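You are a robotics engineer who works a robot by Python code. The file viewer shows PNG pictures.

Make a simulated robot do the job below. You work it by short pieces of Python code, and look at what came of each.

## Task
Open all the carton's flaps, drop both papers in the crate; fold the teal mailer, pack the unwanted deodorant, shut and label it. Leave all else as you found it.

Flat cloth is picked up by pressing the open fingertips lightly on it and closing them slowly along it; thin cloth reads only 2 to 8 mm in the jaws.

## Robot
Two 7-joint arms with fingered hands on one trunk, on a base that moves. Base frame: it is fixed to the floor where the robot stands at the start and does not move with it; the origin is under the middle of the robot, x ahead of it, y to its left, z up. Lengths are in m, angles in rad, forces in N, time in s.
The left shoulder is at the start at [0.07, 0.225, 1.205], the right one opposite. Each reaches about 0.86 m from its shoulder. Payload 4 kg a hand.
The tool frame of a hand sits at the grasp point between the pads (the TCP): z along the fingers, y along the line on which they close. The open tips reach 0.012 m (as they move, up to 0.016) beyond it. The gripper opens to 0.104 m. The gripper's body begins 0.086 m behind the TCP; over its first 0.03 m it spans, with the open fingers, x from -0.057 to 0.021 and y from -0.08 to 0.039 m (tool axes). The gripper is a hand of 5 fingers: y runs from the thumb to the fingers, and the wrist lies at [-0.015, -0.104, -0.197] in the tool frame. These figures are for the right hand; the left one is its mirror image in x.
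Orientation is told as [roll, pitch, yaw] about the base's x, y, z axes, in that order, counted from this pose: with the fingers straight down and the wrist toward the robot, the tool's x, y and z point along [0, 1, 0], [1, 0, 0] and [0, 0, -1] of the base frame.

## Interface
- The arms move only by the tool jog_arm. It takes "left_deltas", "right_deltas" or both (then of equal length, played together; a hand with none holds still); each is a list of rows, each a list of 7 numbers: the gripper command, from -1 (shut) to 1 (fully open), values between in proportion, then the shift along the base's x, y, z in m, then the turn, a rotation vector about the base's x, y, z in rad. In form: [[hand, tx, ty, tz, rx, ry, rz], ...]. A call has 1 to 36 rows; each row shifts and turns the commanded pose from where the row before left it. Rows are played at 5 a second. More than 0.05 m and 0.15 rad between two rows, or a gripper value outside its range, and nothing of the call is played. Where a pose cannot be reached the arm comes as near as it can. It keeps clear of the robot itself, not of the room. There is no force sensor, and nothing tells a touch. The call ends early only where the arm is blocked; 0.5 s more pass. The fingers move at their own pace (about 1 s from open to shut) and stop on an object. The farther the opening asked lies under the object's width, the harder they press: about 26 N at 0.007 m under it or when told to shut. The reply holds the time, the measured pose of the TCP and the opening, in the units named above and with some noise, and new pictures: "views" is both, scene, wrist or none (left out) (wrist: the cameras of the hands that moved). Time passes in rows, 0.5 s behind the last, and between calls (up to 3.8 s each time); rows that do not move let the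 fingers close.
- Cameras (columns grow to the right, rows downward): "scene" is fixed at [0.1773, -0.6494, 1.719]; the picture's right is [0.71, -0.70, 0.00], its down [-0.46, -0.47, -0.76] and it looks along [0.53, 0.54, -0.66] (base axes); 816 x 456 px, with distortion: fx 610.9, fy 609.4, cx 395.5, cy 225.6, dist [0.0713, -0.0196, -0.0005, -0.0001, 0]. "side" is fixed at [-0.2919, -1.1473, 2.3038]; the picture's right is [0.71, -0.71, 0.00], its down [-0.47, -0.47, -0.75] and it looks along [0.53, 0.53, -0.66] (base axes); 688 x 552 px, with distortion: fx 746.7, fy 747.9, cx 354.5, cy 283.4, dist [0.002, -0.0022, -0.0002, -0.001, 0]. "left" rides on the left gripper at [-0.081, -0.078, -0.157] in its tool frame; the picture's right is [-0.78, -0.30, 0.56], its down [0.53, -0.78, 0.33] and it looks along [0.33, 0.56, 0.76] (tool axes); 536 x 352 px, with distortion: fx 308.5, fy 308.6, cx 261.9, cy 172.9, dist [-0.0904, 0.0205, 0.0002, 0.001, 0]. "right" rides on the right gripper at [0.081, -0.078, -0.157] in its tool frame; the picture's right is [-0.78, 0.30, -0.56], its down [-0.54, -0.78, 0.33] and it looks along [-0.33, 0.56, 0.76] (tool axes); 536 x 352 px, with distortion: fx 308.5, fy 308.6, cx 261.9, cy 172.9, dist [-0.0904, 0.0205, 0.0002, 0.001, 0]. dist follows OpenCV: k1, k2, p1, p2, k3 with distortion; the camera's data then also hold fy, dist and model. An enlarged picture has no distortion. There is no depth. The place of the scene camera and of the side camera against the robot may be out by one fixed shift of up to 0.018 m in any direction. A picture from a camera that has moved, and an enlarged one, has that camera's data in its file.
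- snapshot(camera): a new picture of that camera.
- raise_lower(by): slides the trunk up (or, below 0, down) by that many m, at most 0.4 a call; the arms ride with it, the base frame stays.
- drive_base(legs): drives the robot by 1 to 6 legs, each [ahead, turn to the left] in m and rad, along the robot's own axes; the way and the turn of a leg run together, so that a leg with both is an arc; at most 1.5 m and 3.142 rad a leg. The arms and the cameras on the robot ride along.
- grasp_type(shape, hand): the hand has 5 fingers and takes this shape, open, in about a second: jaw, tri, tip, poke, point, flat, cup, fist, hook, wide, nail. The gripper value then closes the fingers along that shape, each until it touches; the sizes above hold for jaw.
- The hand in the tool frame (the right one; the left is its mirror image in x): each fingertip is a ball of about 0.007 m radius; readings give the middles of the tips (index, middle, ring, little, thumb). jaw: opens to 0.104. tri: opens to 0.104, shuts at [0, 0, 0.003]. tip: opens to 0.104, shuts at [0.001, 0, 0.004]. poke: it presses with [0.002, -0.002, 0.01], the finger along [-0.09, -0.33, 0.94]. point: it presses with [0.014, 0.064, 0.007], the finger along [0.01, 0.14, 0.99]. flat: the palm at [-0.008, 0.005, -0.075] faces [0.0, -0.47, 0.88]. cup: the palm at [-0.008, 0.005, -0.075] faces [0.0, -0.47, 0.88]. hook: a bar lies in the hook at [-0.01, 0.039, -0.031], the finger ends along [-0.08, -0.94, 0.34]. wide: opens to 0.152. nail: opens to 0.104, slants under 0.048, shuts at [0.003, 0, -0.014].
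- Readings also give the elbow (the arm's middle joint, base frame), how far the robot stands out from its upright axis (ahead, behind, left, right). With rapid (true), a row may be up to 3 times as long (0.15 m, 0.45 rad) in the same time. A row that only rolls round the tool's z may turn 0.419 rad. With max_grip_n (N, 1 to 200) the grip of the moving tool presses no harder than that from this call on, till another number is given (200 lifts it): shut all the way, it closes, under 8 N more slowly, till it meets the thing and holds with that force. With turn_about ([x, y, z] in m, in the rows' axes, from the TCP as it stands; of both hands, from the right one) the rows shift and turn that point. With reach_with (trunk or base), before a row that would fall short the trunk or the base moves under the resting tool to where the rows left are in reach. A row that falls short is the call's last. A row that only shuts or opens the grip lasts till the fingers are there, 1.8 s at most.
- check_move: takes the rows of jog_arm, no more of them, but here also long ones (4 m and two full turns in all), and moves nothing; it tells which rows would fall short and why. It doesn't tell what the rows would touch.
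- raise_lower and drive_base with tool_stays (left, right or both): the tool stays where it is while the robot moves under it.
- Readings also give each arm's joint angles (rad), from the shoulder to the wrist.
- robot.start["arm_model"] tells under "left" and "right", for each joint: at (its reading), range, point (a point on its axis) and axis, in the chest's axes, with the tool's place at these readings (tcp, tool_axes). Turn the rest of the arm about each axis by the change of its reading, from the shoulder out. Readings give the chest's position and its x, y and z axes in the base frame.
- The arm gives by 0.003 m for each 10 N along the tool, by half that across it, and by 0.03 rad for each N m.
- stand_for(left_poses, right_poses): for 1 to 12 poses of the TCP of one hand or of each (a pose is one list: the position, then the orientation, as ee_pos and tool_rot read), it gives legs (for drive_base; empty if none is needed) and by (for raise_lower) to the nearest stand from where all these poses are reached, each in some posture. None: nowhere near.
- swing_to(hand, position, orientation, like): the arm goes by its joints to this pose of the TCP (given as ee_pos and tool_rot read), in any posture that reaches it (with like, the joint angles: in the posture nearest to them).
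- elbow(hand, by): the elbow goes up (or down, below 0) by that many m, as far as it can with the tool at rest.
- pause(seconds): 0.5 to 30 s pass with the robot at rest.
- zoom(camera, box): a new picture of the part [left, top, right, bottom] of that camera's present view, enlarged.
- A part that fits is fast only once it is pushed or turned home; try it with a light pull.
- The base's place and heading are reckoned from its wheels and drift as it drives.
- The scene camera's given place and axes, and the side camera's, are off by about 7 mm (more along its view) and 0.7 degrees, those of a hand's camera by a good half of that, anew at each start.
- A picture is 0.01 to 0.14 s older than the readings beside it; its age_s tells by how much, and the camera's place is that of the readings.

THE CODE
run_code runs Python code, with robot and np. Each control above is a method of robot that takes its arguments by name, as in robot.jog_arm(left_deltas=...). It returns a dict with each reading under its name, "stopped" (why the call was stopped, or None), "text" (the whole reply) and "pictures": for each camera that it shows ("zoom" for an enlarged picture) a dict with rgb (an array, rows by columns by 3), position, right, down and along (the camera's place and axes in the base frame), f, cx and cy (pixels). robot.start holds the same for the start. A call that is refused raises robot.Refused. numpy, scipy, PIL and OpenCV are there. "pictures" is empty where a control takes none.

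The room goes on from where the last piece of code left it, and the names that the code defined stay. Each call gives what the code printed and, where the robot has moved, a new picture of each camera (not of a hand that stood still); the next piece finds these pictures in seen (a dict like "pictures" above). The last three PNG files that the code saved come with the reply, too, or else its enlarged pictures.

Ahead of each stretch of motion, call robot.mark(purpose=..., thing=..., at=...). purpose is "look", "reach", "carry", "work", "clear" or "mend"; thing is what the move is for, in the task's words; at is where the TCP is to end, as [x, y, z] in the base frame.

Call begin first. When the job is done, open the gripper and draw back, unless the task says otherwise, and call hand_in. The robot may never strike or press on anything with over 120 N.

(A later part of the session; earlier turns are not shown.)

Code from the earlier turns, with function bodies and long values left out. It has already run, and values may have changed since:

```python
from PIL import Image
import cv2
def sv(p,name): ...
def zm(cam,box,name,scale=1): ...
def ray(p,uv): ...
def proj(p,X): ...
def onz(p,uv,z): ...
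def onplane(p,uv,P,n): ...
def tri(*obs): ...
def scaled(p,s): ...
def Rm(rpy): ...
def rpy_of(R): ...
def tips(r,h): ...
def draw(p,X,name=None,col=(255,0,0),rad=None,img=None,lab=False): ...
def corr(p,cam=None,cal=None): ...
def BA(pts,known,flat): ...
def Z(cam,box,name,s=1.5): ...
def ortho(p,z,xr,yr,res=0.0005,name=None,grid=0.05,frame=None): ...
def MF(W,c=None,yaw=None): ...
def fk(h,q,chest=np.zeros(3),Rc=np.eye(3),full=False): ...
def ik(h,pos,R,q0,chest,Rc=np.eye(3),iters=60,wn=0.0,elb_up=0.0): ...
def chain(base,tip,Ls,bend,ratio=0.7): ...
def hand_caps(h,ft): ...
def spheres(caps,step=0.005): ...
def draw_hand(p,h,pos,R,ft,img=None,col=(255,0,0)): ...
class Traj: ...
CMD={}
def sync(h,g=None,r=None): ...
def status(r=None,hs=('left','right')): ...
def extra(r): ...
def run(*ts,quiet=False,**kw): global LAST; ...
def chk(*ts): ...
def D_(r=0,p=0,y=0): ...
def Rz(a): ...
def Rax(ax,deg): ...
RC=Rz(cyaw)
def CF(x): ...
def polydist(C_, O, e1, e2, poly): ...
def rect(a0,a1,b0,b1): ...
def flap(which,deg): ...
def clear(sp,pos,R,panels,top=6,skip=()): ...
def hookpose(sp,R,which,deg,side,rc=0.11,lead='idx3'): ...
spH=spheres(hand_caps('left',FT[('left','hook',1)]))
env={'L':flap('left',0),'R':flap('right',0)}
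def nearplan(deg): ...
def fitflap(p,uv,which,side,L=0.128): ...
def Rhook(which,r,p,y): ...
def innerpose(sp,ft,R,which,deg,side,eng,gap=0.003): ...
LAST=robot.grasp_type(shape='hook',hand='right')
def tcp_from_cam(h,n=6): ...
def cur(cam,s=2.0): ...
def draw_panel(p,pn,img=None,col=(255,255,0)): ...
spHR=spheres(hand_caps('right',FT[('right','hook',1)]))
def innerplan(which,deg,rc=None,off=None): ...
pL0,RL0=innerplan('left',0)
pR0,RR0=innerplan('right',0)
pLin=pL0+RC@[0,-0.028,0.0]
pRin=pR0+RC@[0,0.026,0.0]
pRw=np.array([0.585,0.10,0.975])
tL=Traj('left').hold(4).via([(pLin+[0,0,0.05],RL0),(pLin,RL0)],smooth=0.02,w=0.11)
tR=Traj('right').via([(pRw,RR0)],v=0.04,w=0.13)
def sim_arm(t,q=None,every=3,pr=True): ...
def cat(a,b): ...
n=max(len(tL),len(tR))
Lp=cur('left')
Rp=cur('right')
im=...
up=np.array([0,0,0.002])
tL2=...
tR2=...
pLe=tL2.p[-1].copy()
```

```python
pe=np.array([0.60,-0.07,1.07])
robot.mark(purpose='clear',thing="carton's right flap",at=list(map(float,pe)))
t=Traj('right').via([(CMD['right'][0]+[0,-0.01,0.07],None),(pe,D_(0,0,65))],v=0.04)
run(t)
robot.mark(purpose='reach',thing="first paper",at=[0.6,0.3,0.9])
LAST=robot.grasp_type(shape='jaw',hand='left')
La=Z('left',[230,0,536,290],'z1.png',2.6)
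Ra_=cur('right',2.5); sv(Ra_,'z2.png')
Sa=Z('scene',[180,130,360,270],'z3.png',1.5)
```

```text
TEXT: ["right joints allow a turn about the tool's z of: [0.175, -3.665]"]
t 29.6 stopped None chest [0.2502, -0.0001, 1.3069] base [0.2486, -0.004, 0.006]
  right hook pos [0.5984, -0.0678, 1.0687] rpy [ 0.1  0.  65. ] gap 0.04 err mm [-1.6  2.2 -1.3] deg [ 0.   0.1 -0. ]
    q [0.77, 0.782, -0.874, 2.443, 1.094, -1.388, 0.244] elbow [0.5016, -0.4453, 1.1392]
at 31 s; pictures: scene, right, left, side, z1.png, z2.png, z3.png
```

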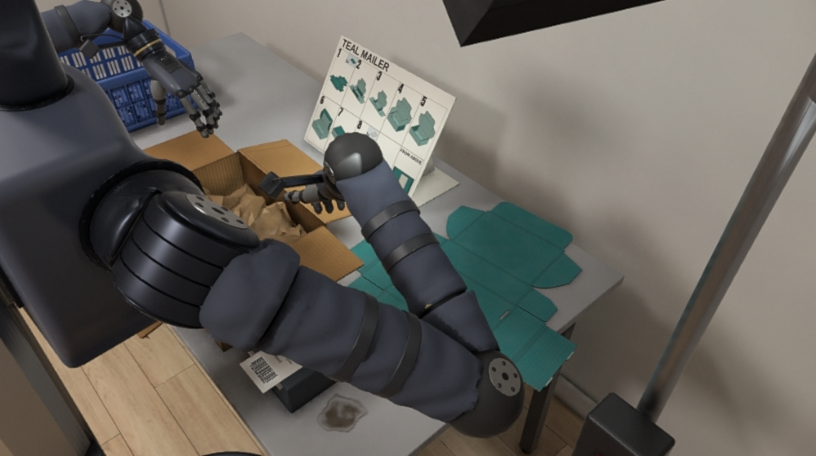

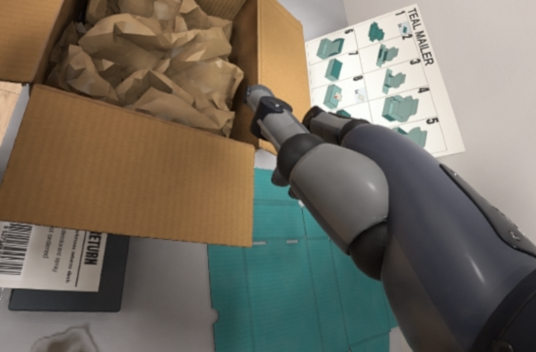

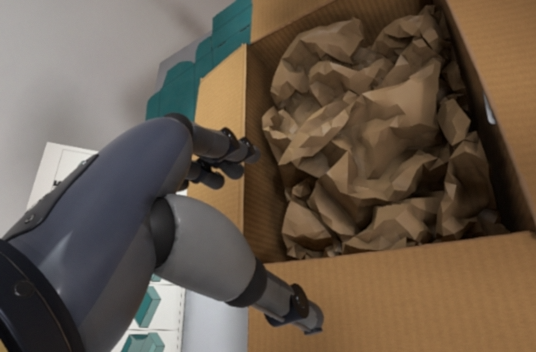

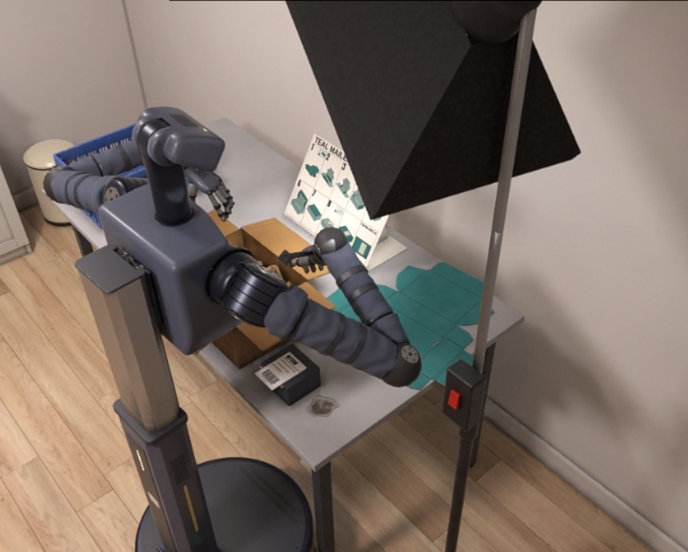

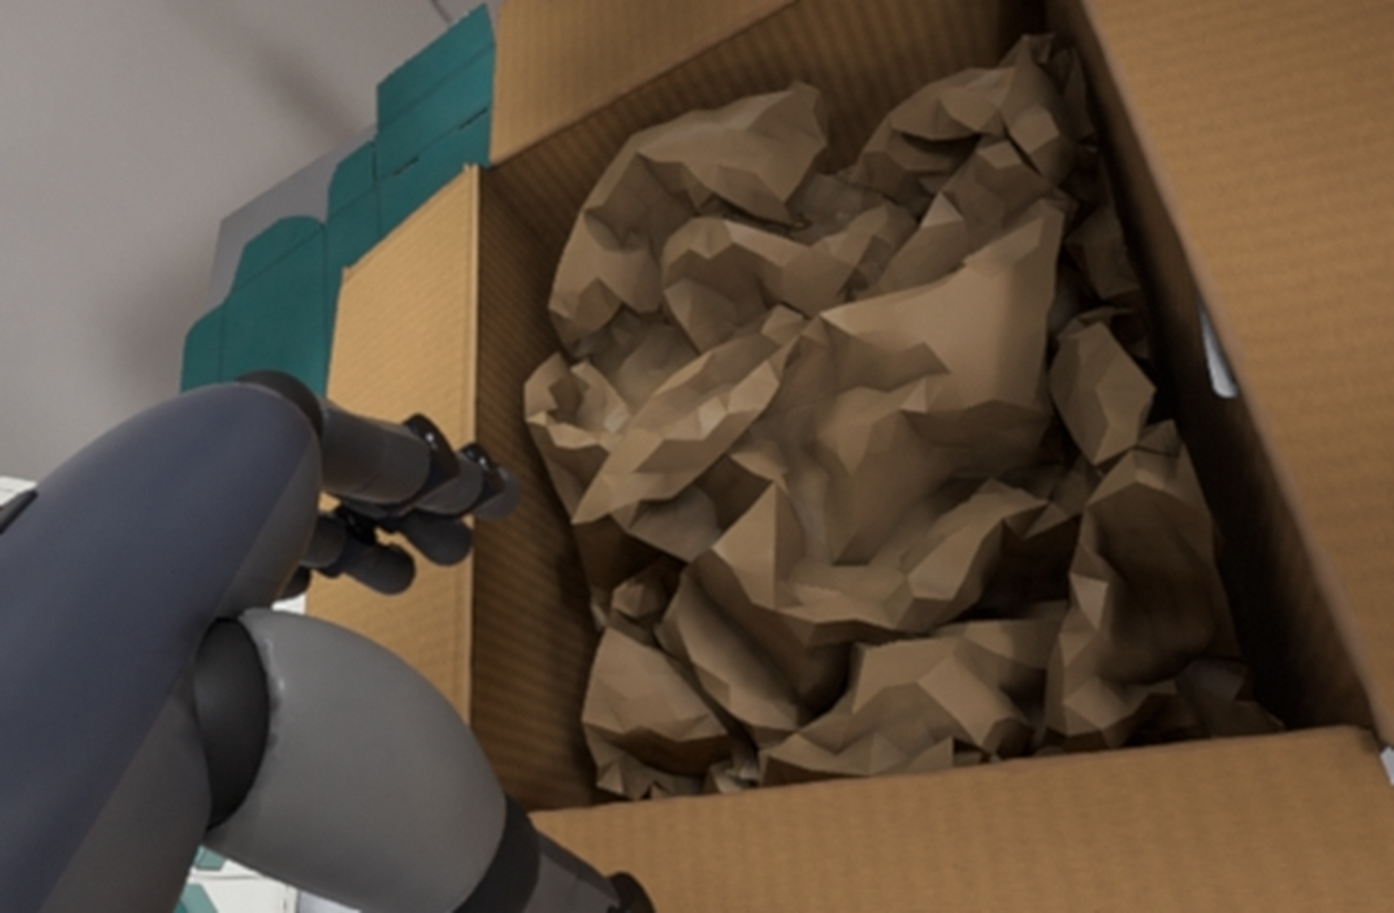

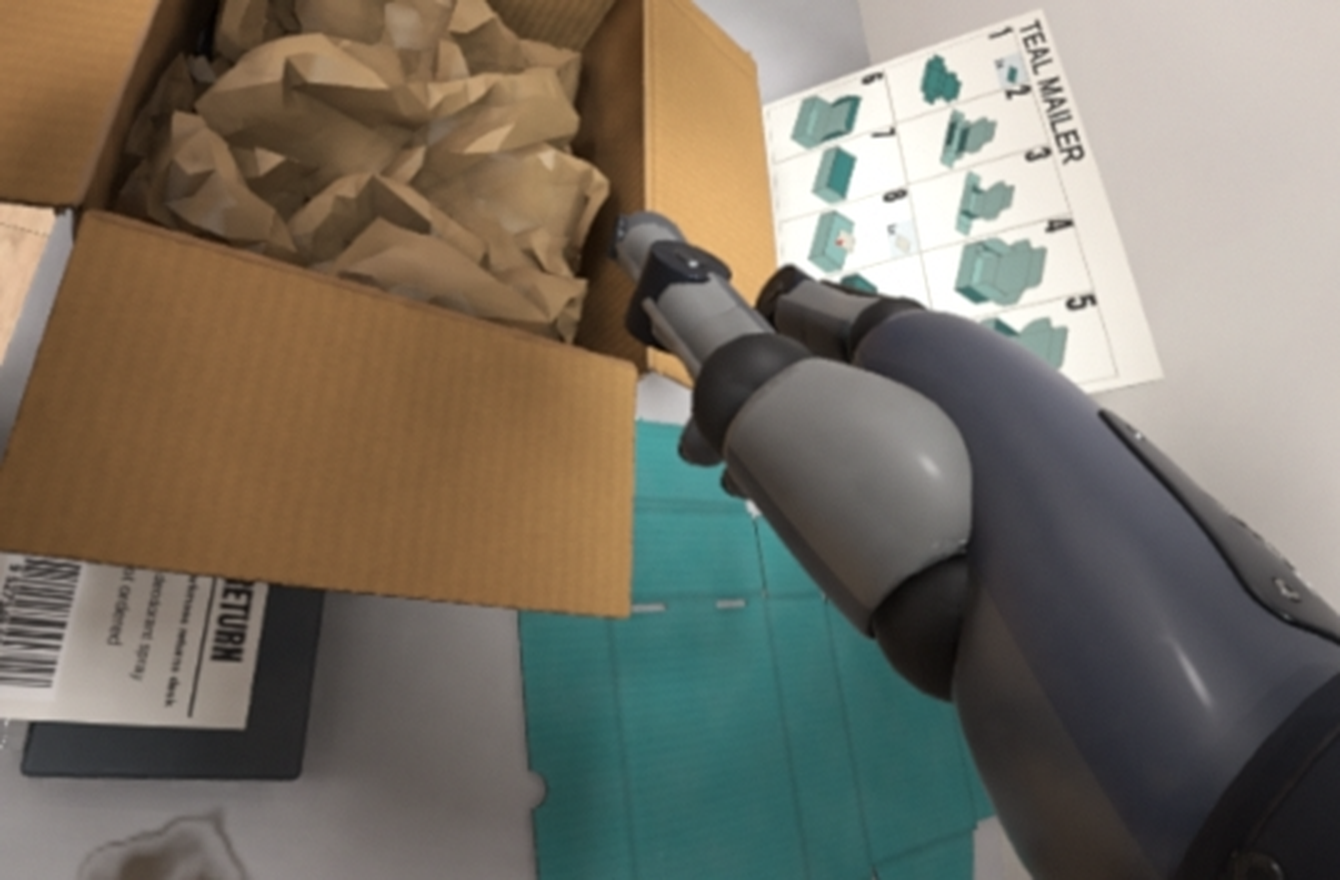

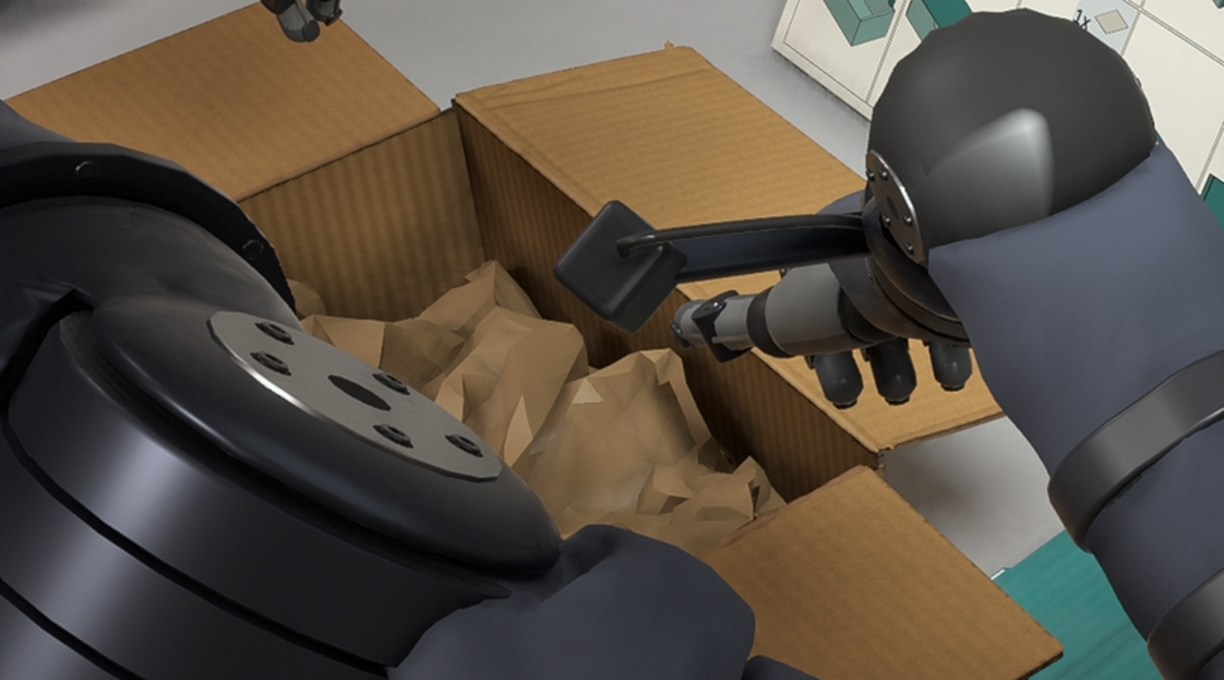

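```python
Rb=Z('right',[30,0,270,150],None,2.5)
a=ortho(La,0.885,(0.44,0.72),(0.07,0.43),res=0.0005,grid=0.02); b=ortho(Rb,0.885,(0.44,0.72),(0.07,0.43),res=0.0005,grid=0.02)
Image.fromarray(np.hstack([a,b])).save('z1.png')
def sweep(ref,others,zs,xr,yr,res=0.001,win=15):
    xs=np.arange(xr[1],xr[0],-res); ys=np.arange(yr[1],yr[0],-res); Xg,Yg=np.meshgrid(xs,ys,indexing='ij'); sc=[]
    gs=[np.log(cv2.GaussianBlur(cv2.cvtColor(p['rgb'],cv2.COLOR_RGB2GRAY),(0,0),1.5).astype(np.float32)+8) for p in [ref]+others]
    for z in zs:
        Wd=np.stack([Xg.ravel(),Yg.ravel(),np.full(Xg.size,z)],1); ims=[]
        for p,g in zip([ref]+others,gs):
            uv=proj(p,Wd).reshape(*Xg.shape,2).astype(np.float32); ims.append(cv2.remap(g,uv[...,0],uv[...,1],cv2.INTER_LINEAR,borderValue=0))
        f=lambda x:cv2.GaussianBlur(x,(0,0),win/3); s_=0
        for o in ims[1:]:
            a=ims[0]; ma,mo=f(a),f(o); s_=s_+(f(a*o)-ma*mo)/np.sqrt((f(a*a)-ma*ma+1e-4).clip(1e-4)*(f(o*o)-mo*mo+1e-4).clip(1e-4))
        sc.append(s_/len(others))
    return np.array(sc),xs,ys
zs=np.arange(0.82,0.925,0.002); sc,xs,ys=sweep(La,[Rb],zs,(0.44,0.72),(0.07,0.43),win=18)
zi=zs[sc.argmax(0)]; cm=cv2.applyColorMap(((zi-0.82)/0.105*255).astype(np.uint8),cv2.COLORMAP_JET)[...,::-1].copy(); cm[sc.max(0)<0.7]=0
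Image.fromarray(cv2.resize(cm,None,fx=2,fy=2,interpolation=cv2.INTER_NEAREST)).save('z2.png'); sv(Rb,'z3.png')
```

```text
at 31 s; pictures: z1.png, z2.png, z3.png
```

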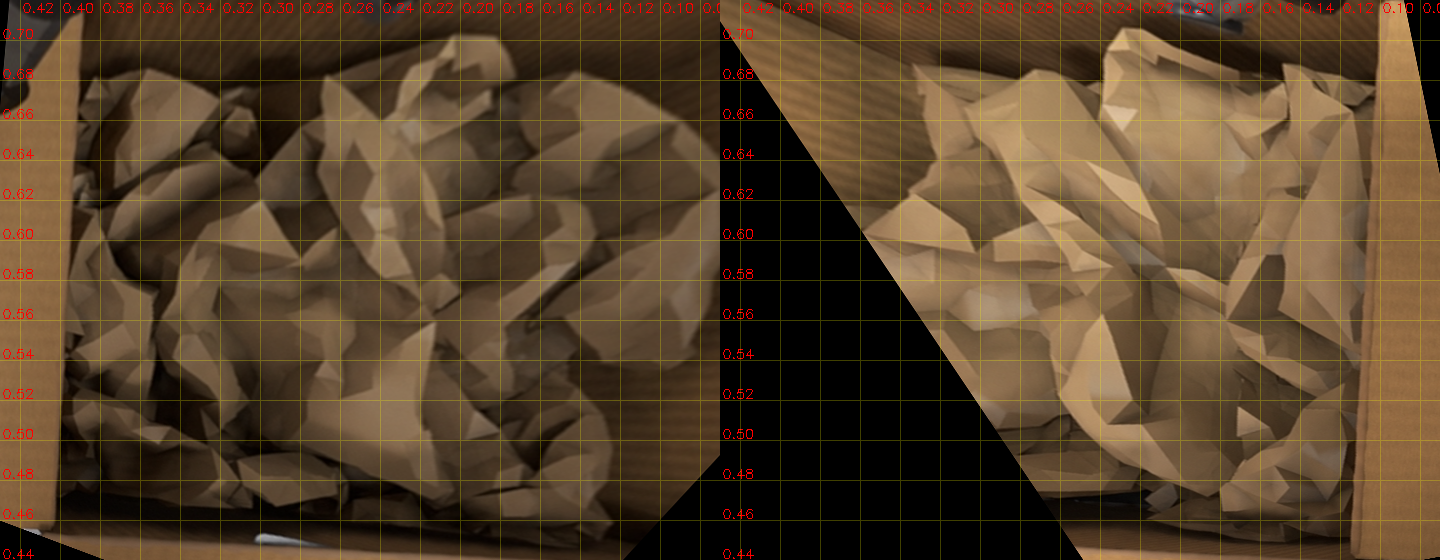

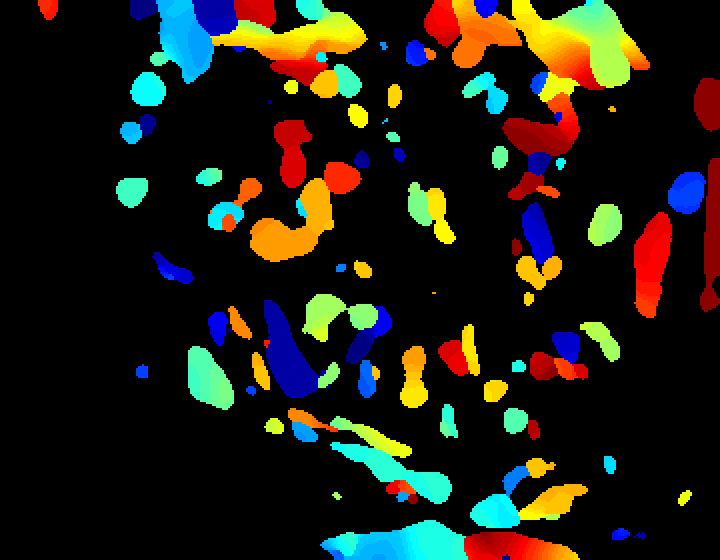

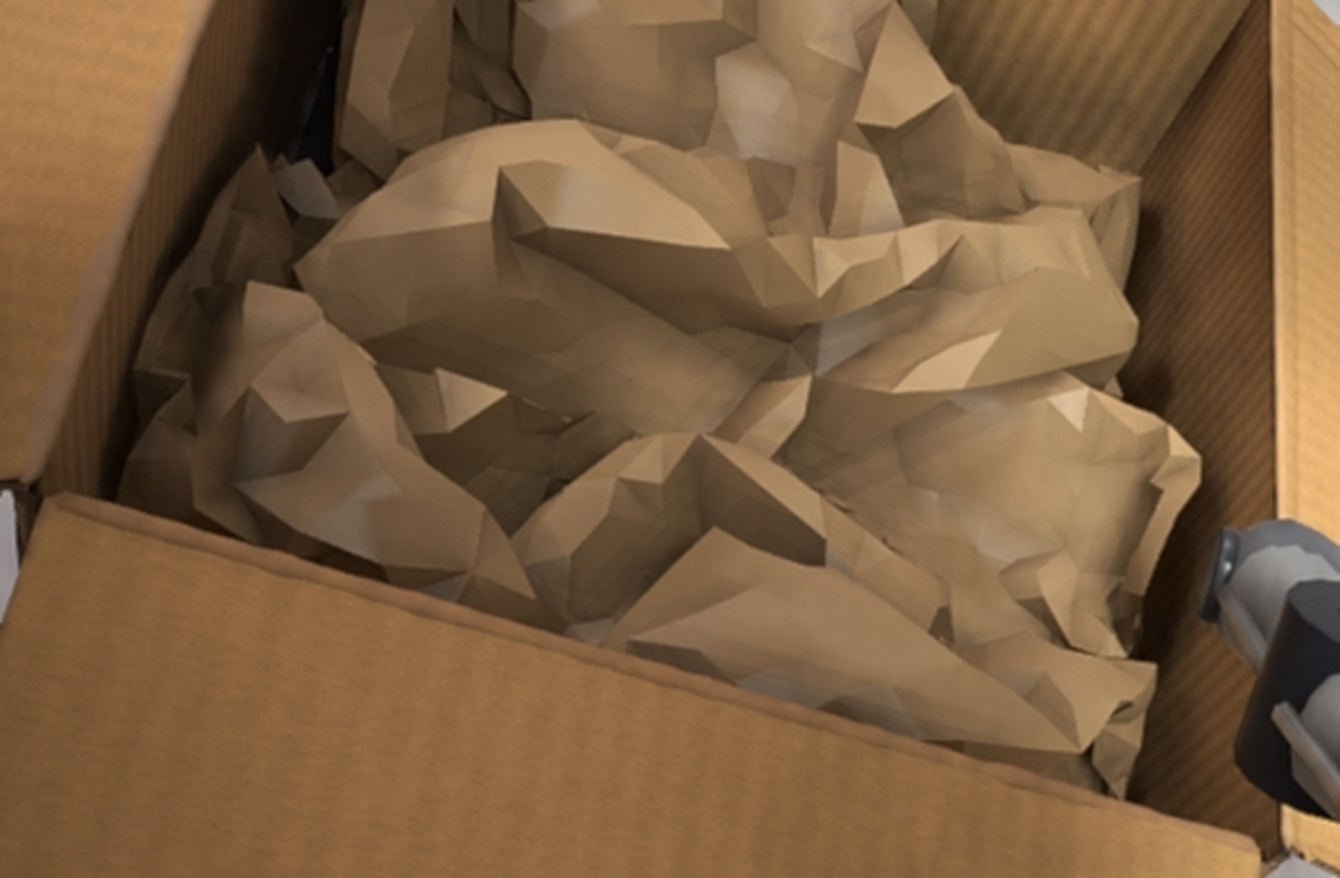

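```python
Rg=D_(0,0,-72); pg=np.array([0.603,0.240,0.862])
robot.mark(purpose='reach',thing="first paper",at=list(map(float,pg)))
t=Traj('left').via([(pg+[0,0.02,0.11],Rg,0.6),(pg+[0,0,0.06],Rg,0.5)],v=0.04)
run(t); print(LAST['left_fingertips'])
Lb=cur('left',2.5); sv(Lb,'z1.png')
Rb2=Z('right',[30,0,270,150],'z2.png',2.5)
zs=np.arange(0.82,0.925,0.002); sc,xs,ys=sweep(La,[Lb],zs,(0.44,0.72),(0.07,0.43),win=15)
zi=zs[sc.argmax(0)]; cm=cv2.applyColorMap(((zi-0.82)/0.105*255).astype(np.uint8),cv2.COLORMAP_JET)[...,::-1].copy(); cm[sc.max(0)<0.8]=0
b=ortho(Lb,0.885,(0.44,0.72),(0.07,0.43),res=0.0005,grid=0.02)
Image.fromarray(np.hstack([b,cv2.resize(cm,(b.shape[1],b.shape[0]),interpolation=cv2.INTER_NEAREST)])).save('z3.png')
```

```text
TEXT: ["left joints allow a turn about the tool's z of: [3.665, -2.618]"]
t 32.4 stopped None chest [0.2498, -0.0004, 1.3055] base [0.2486, -0.004, 0.006]
  left jaw pos [0.6043, 0.2399, 0.9241] rpy [ -0.3  -0.1 -72.2] gap 0.0768 err mm [ 1.3 -0.1  2.1] deg [-0.1  0.3 -0.3]
    q [-0.028, 1.114, -0.374, 2.126, 1.401, -0.993, -0.749] elbow [0.3328, 0.5183, 1.1545]
[[-0.0053, 0.0462, 0.0037], [0.0116, 0.0455, 0.0038], [0.0278, 0.0461, 0.0001], [0.0434, 0.0469, -0.014], [-0.0001, -0.0441, 0.0025]]
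at 32 s; pictures: scene, left, side, z1.png, z2.png, z3.png
```

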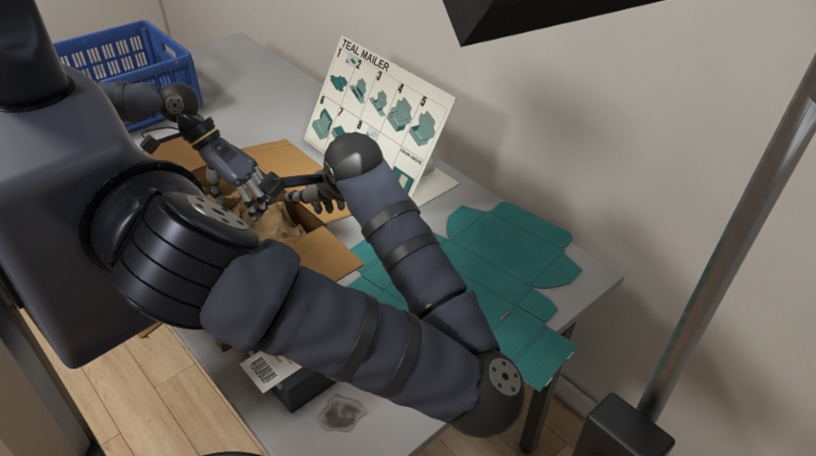

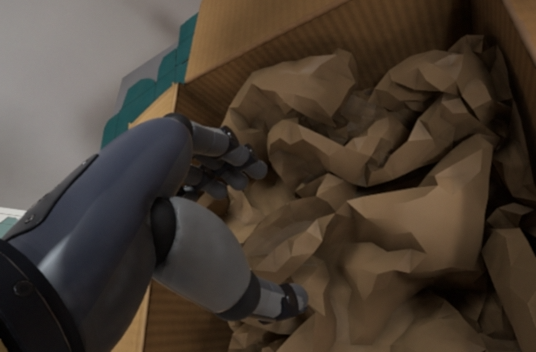

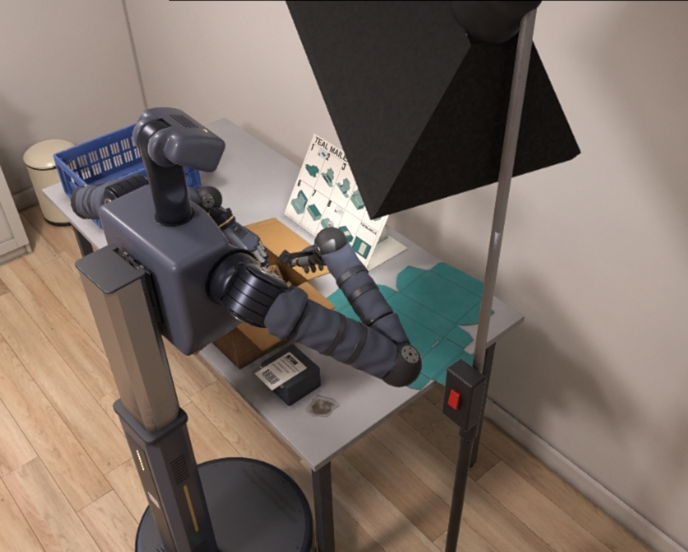

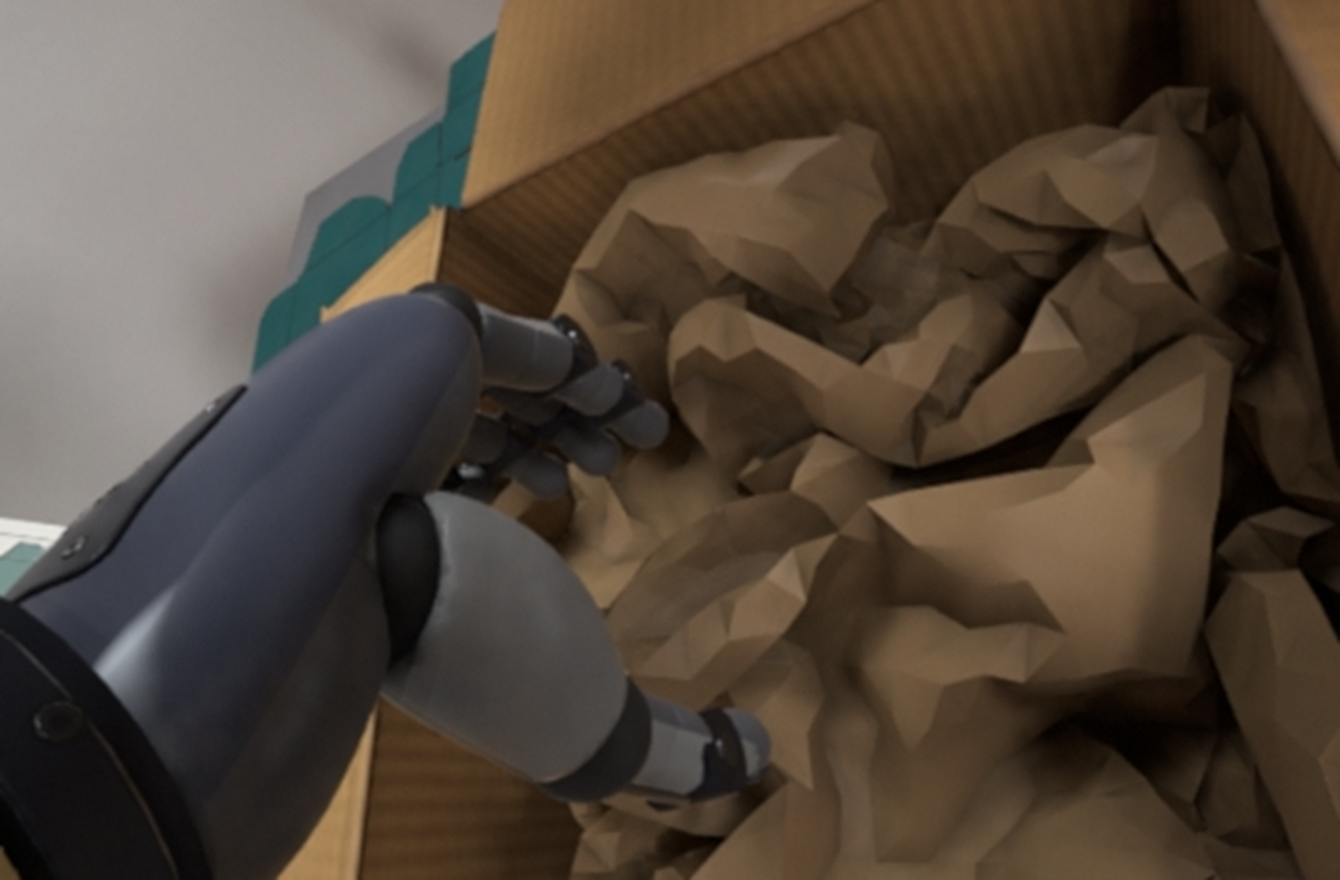

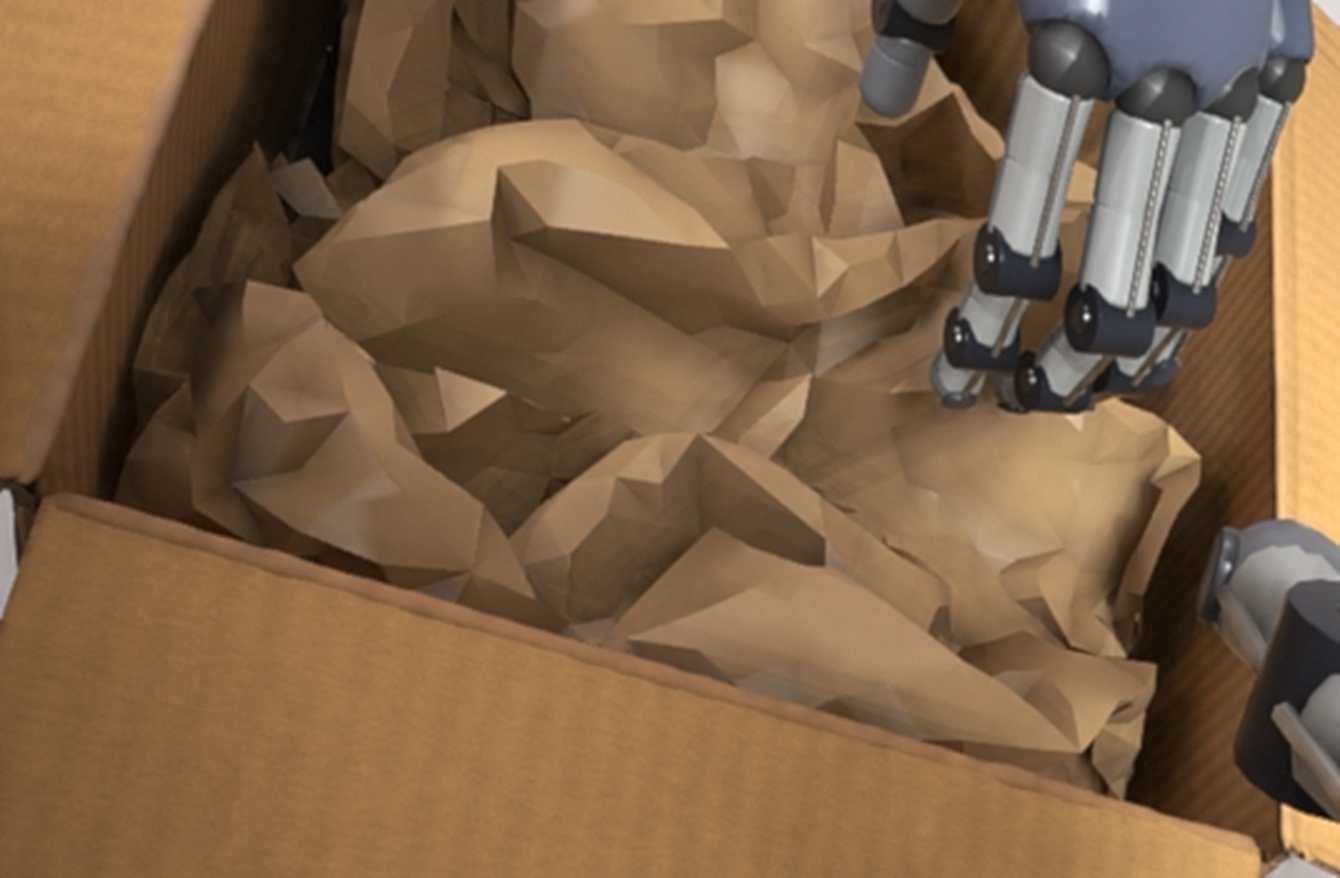

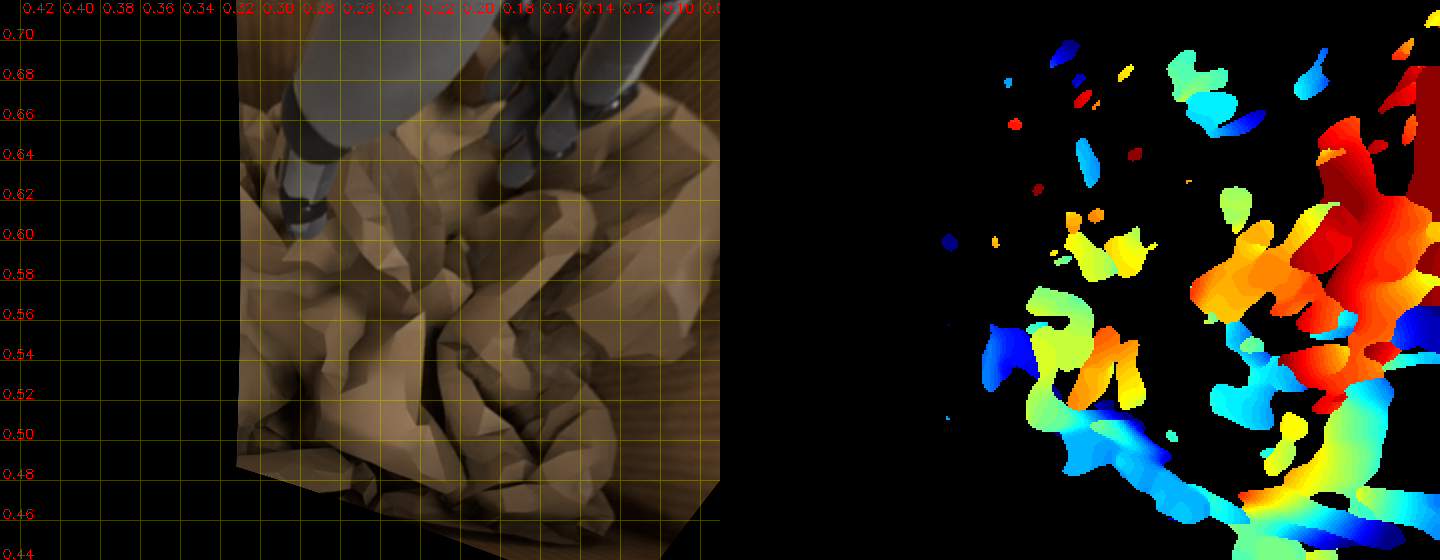

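```python
t=Traj('left').to(pg,Rg,0.5,v=0.018)
run(t)
Rb3=Z('right',[30,0,270,150],'z1.png',2.5)
t=Traj('left').hold(1,g=-1).hold(1)
run(t,max_grip_n=20); print(LAST['left_fingertips'])
Rb4=Z('right',[30,0,270,150],'z2.png',2.5)
```

```text
TEXT: ["left joints allow a turn about the tool's z of: [3.665, -2.269]"]
t 33.8 stopped None chest [0.2496, -0.0009, 1.3055] base [0.2486, -0.004, 0.006]
  left jaw pos [0.6042, 0.2391, 0.862] rpy [ -0.2   0.1 -72.2] gap 0.0756 err mm [ 1.2 -0.9  0. ] deg [ 0.1  0.2 -0.2]
    q [-0.047, 1.016, -0.454, 1.99, 1.337, -0.932, -0.862] elbow [0.3256, 0.5005, 1.1225]
TEXT: ["left joints allow a turn about the tool's z of: [3.665, -2.269]"]
t 35.8 stopped None chest [0.2498, -0.0006, 1.3055] base [0.2486, -0.004, 0.006]
  left jaw pos [0.6043, 0.2402, 0.8618] rpy [ -0.2  -0.1 -72.4] gap 0.0251 err mm [ 1.3  0.2 -0.2] deg [-0.2  0.2 -0.4]
    q [-0.051, 1.016, -0.452, 1.986, 1.34, -0.93, -0.869] elbow [0.3266, 0.4992, 1.1225]
[[-0.005, 0.0153, 0.0022], [0.0122, 0.0149, 0.001], [0.0272, 0.0181, -0.0001], [0.0426, 0.0224, -0.0125], [-0.0028, -0.006, -0.0022]]
at 36 s; pictures: scene, left, side, z1.png, z2.png
```

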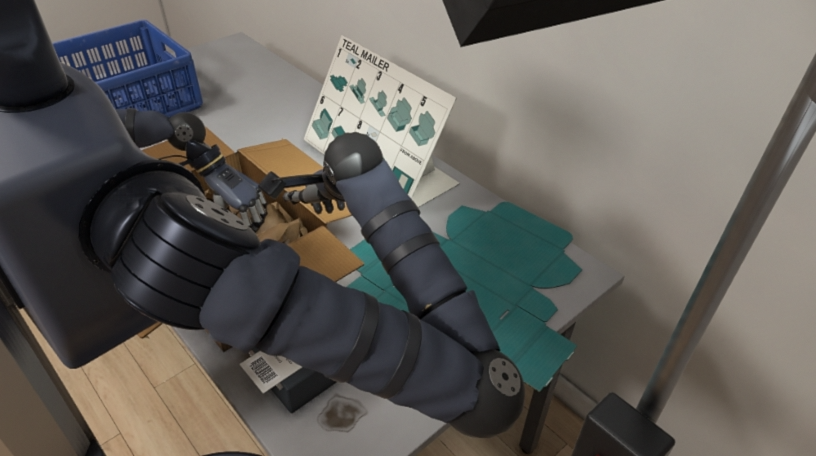

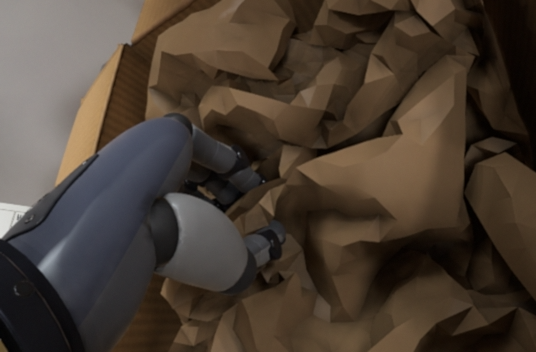

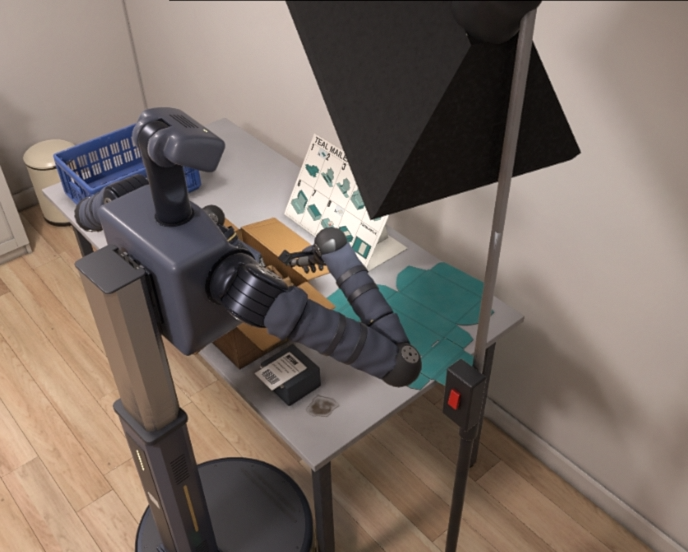

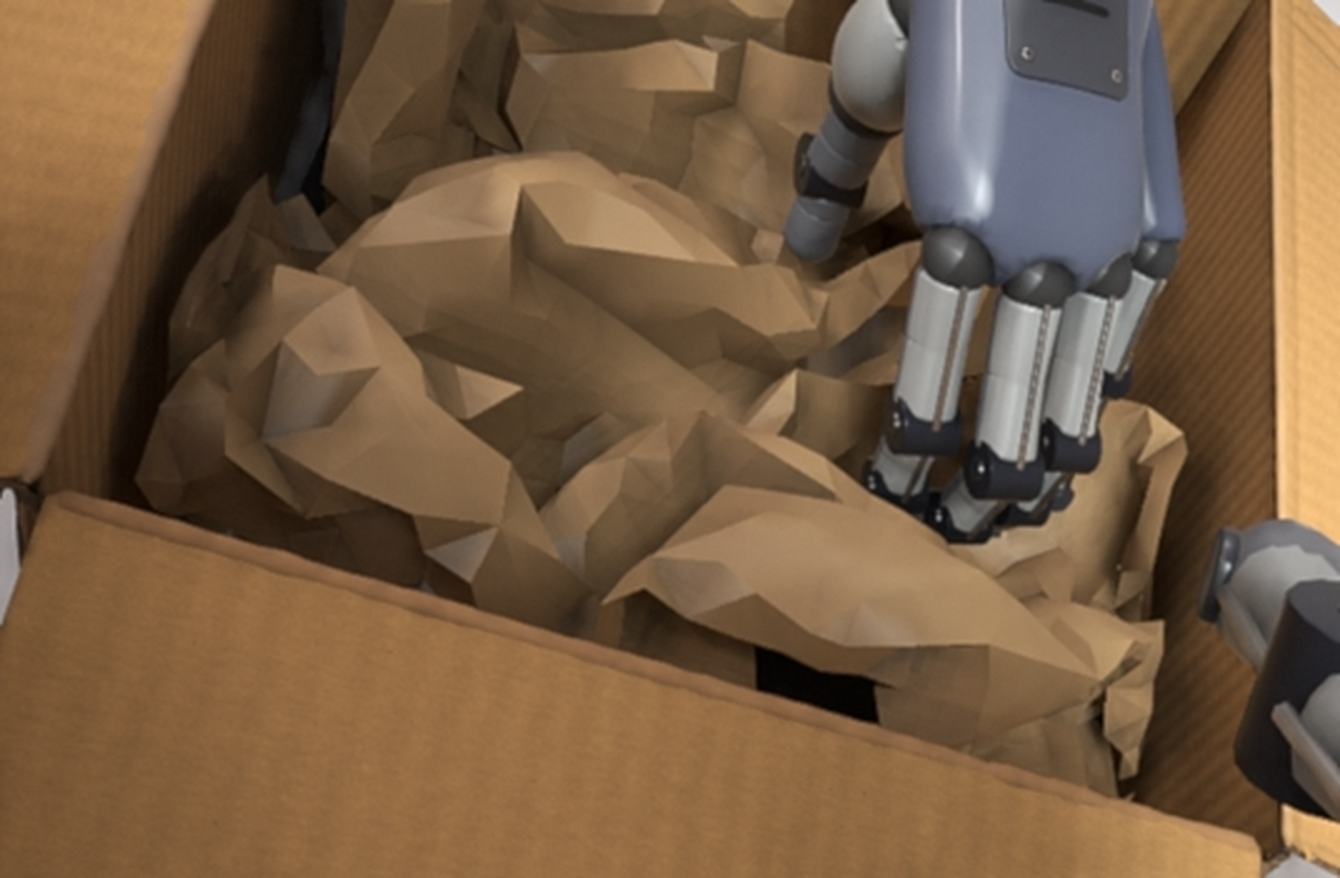

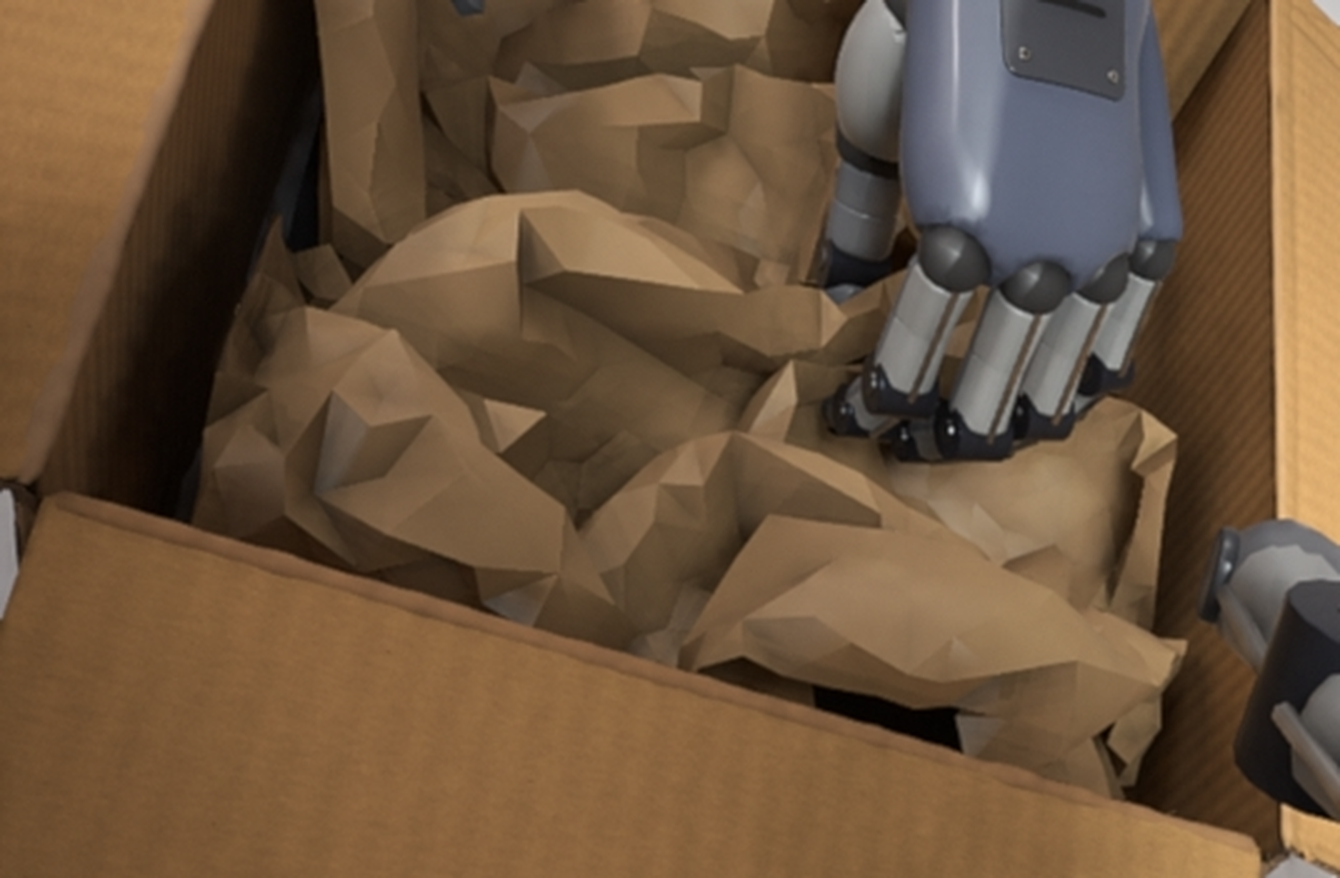

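```python
pe=np.array([0.615,0.27,1.08])
robot.mark(purpose='carry',thing="first paper",at=[0.66,1.02,0.98])
t=Traj('left').via([(pg+[0,0.003,0.13],None),(pe,None)],v=0.025)
run(t); print(LAST['left_fingertips'])
a=cur('right',2); b=cur('left',2); sv(a,'z1.png'); Z('scene',[100,30,400,300],'z2.png',1.5)
```

```text
TEXT: ["left joints allow a turn about the tool's z of: [2.967, -0.698]"]
t 39.3 stopped None chest [0.2499, -0.0004, 1.3055] base [0.2486, -0.004, 0.006]
  left jaw pos [0.6164, 0.27, 1.0814] rpy [  0.   -0.1 -72. ] gap 0.005 err mm [1.4 0.  1.4] deg [-0.1 -0.   0. ]
    q [0.117, 1.377, -0.112, 2.227, 1.798, -1.161, -0.646] elbow [0.3444, 0.5484, 1.242]
[[-0.0055, 0.0102, 0.004], [0.0104, 0.0064, 0.0018], [0.0271, 0.0053, 0.0], [0.0435, 0.0097, -0.0116], [-0.0033, -0.0039, -0.0002]]
at 39 s; pictures: scene, left, side, z1.png, z2.png
```

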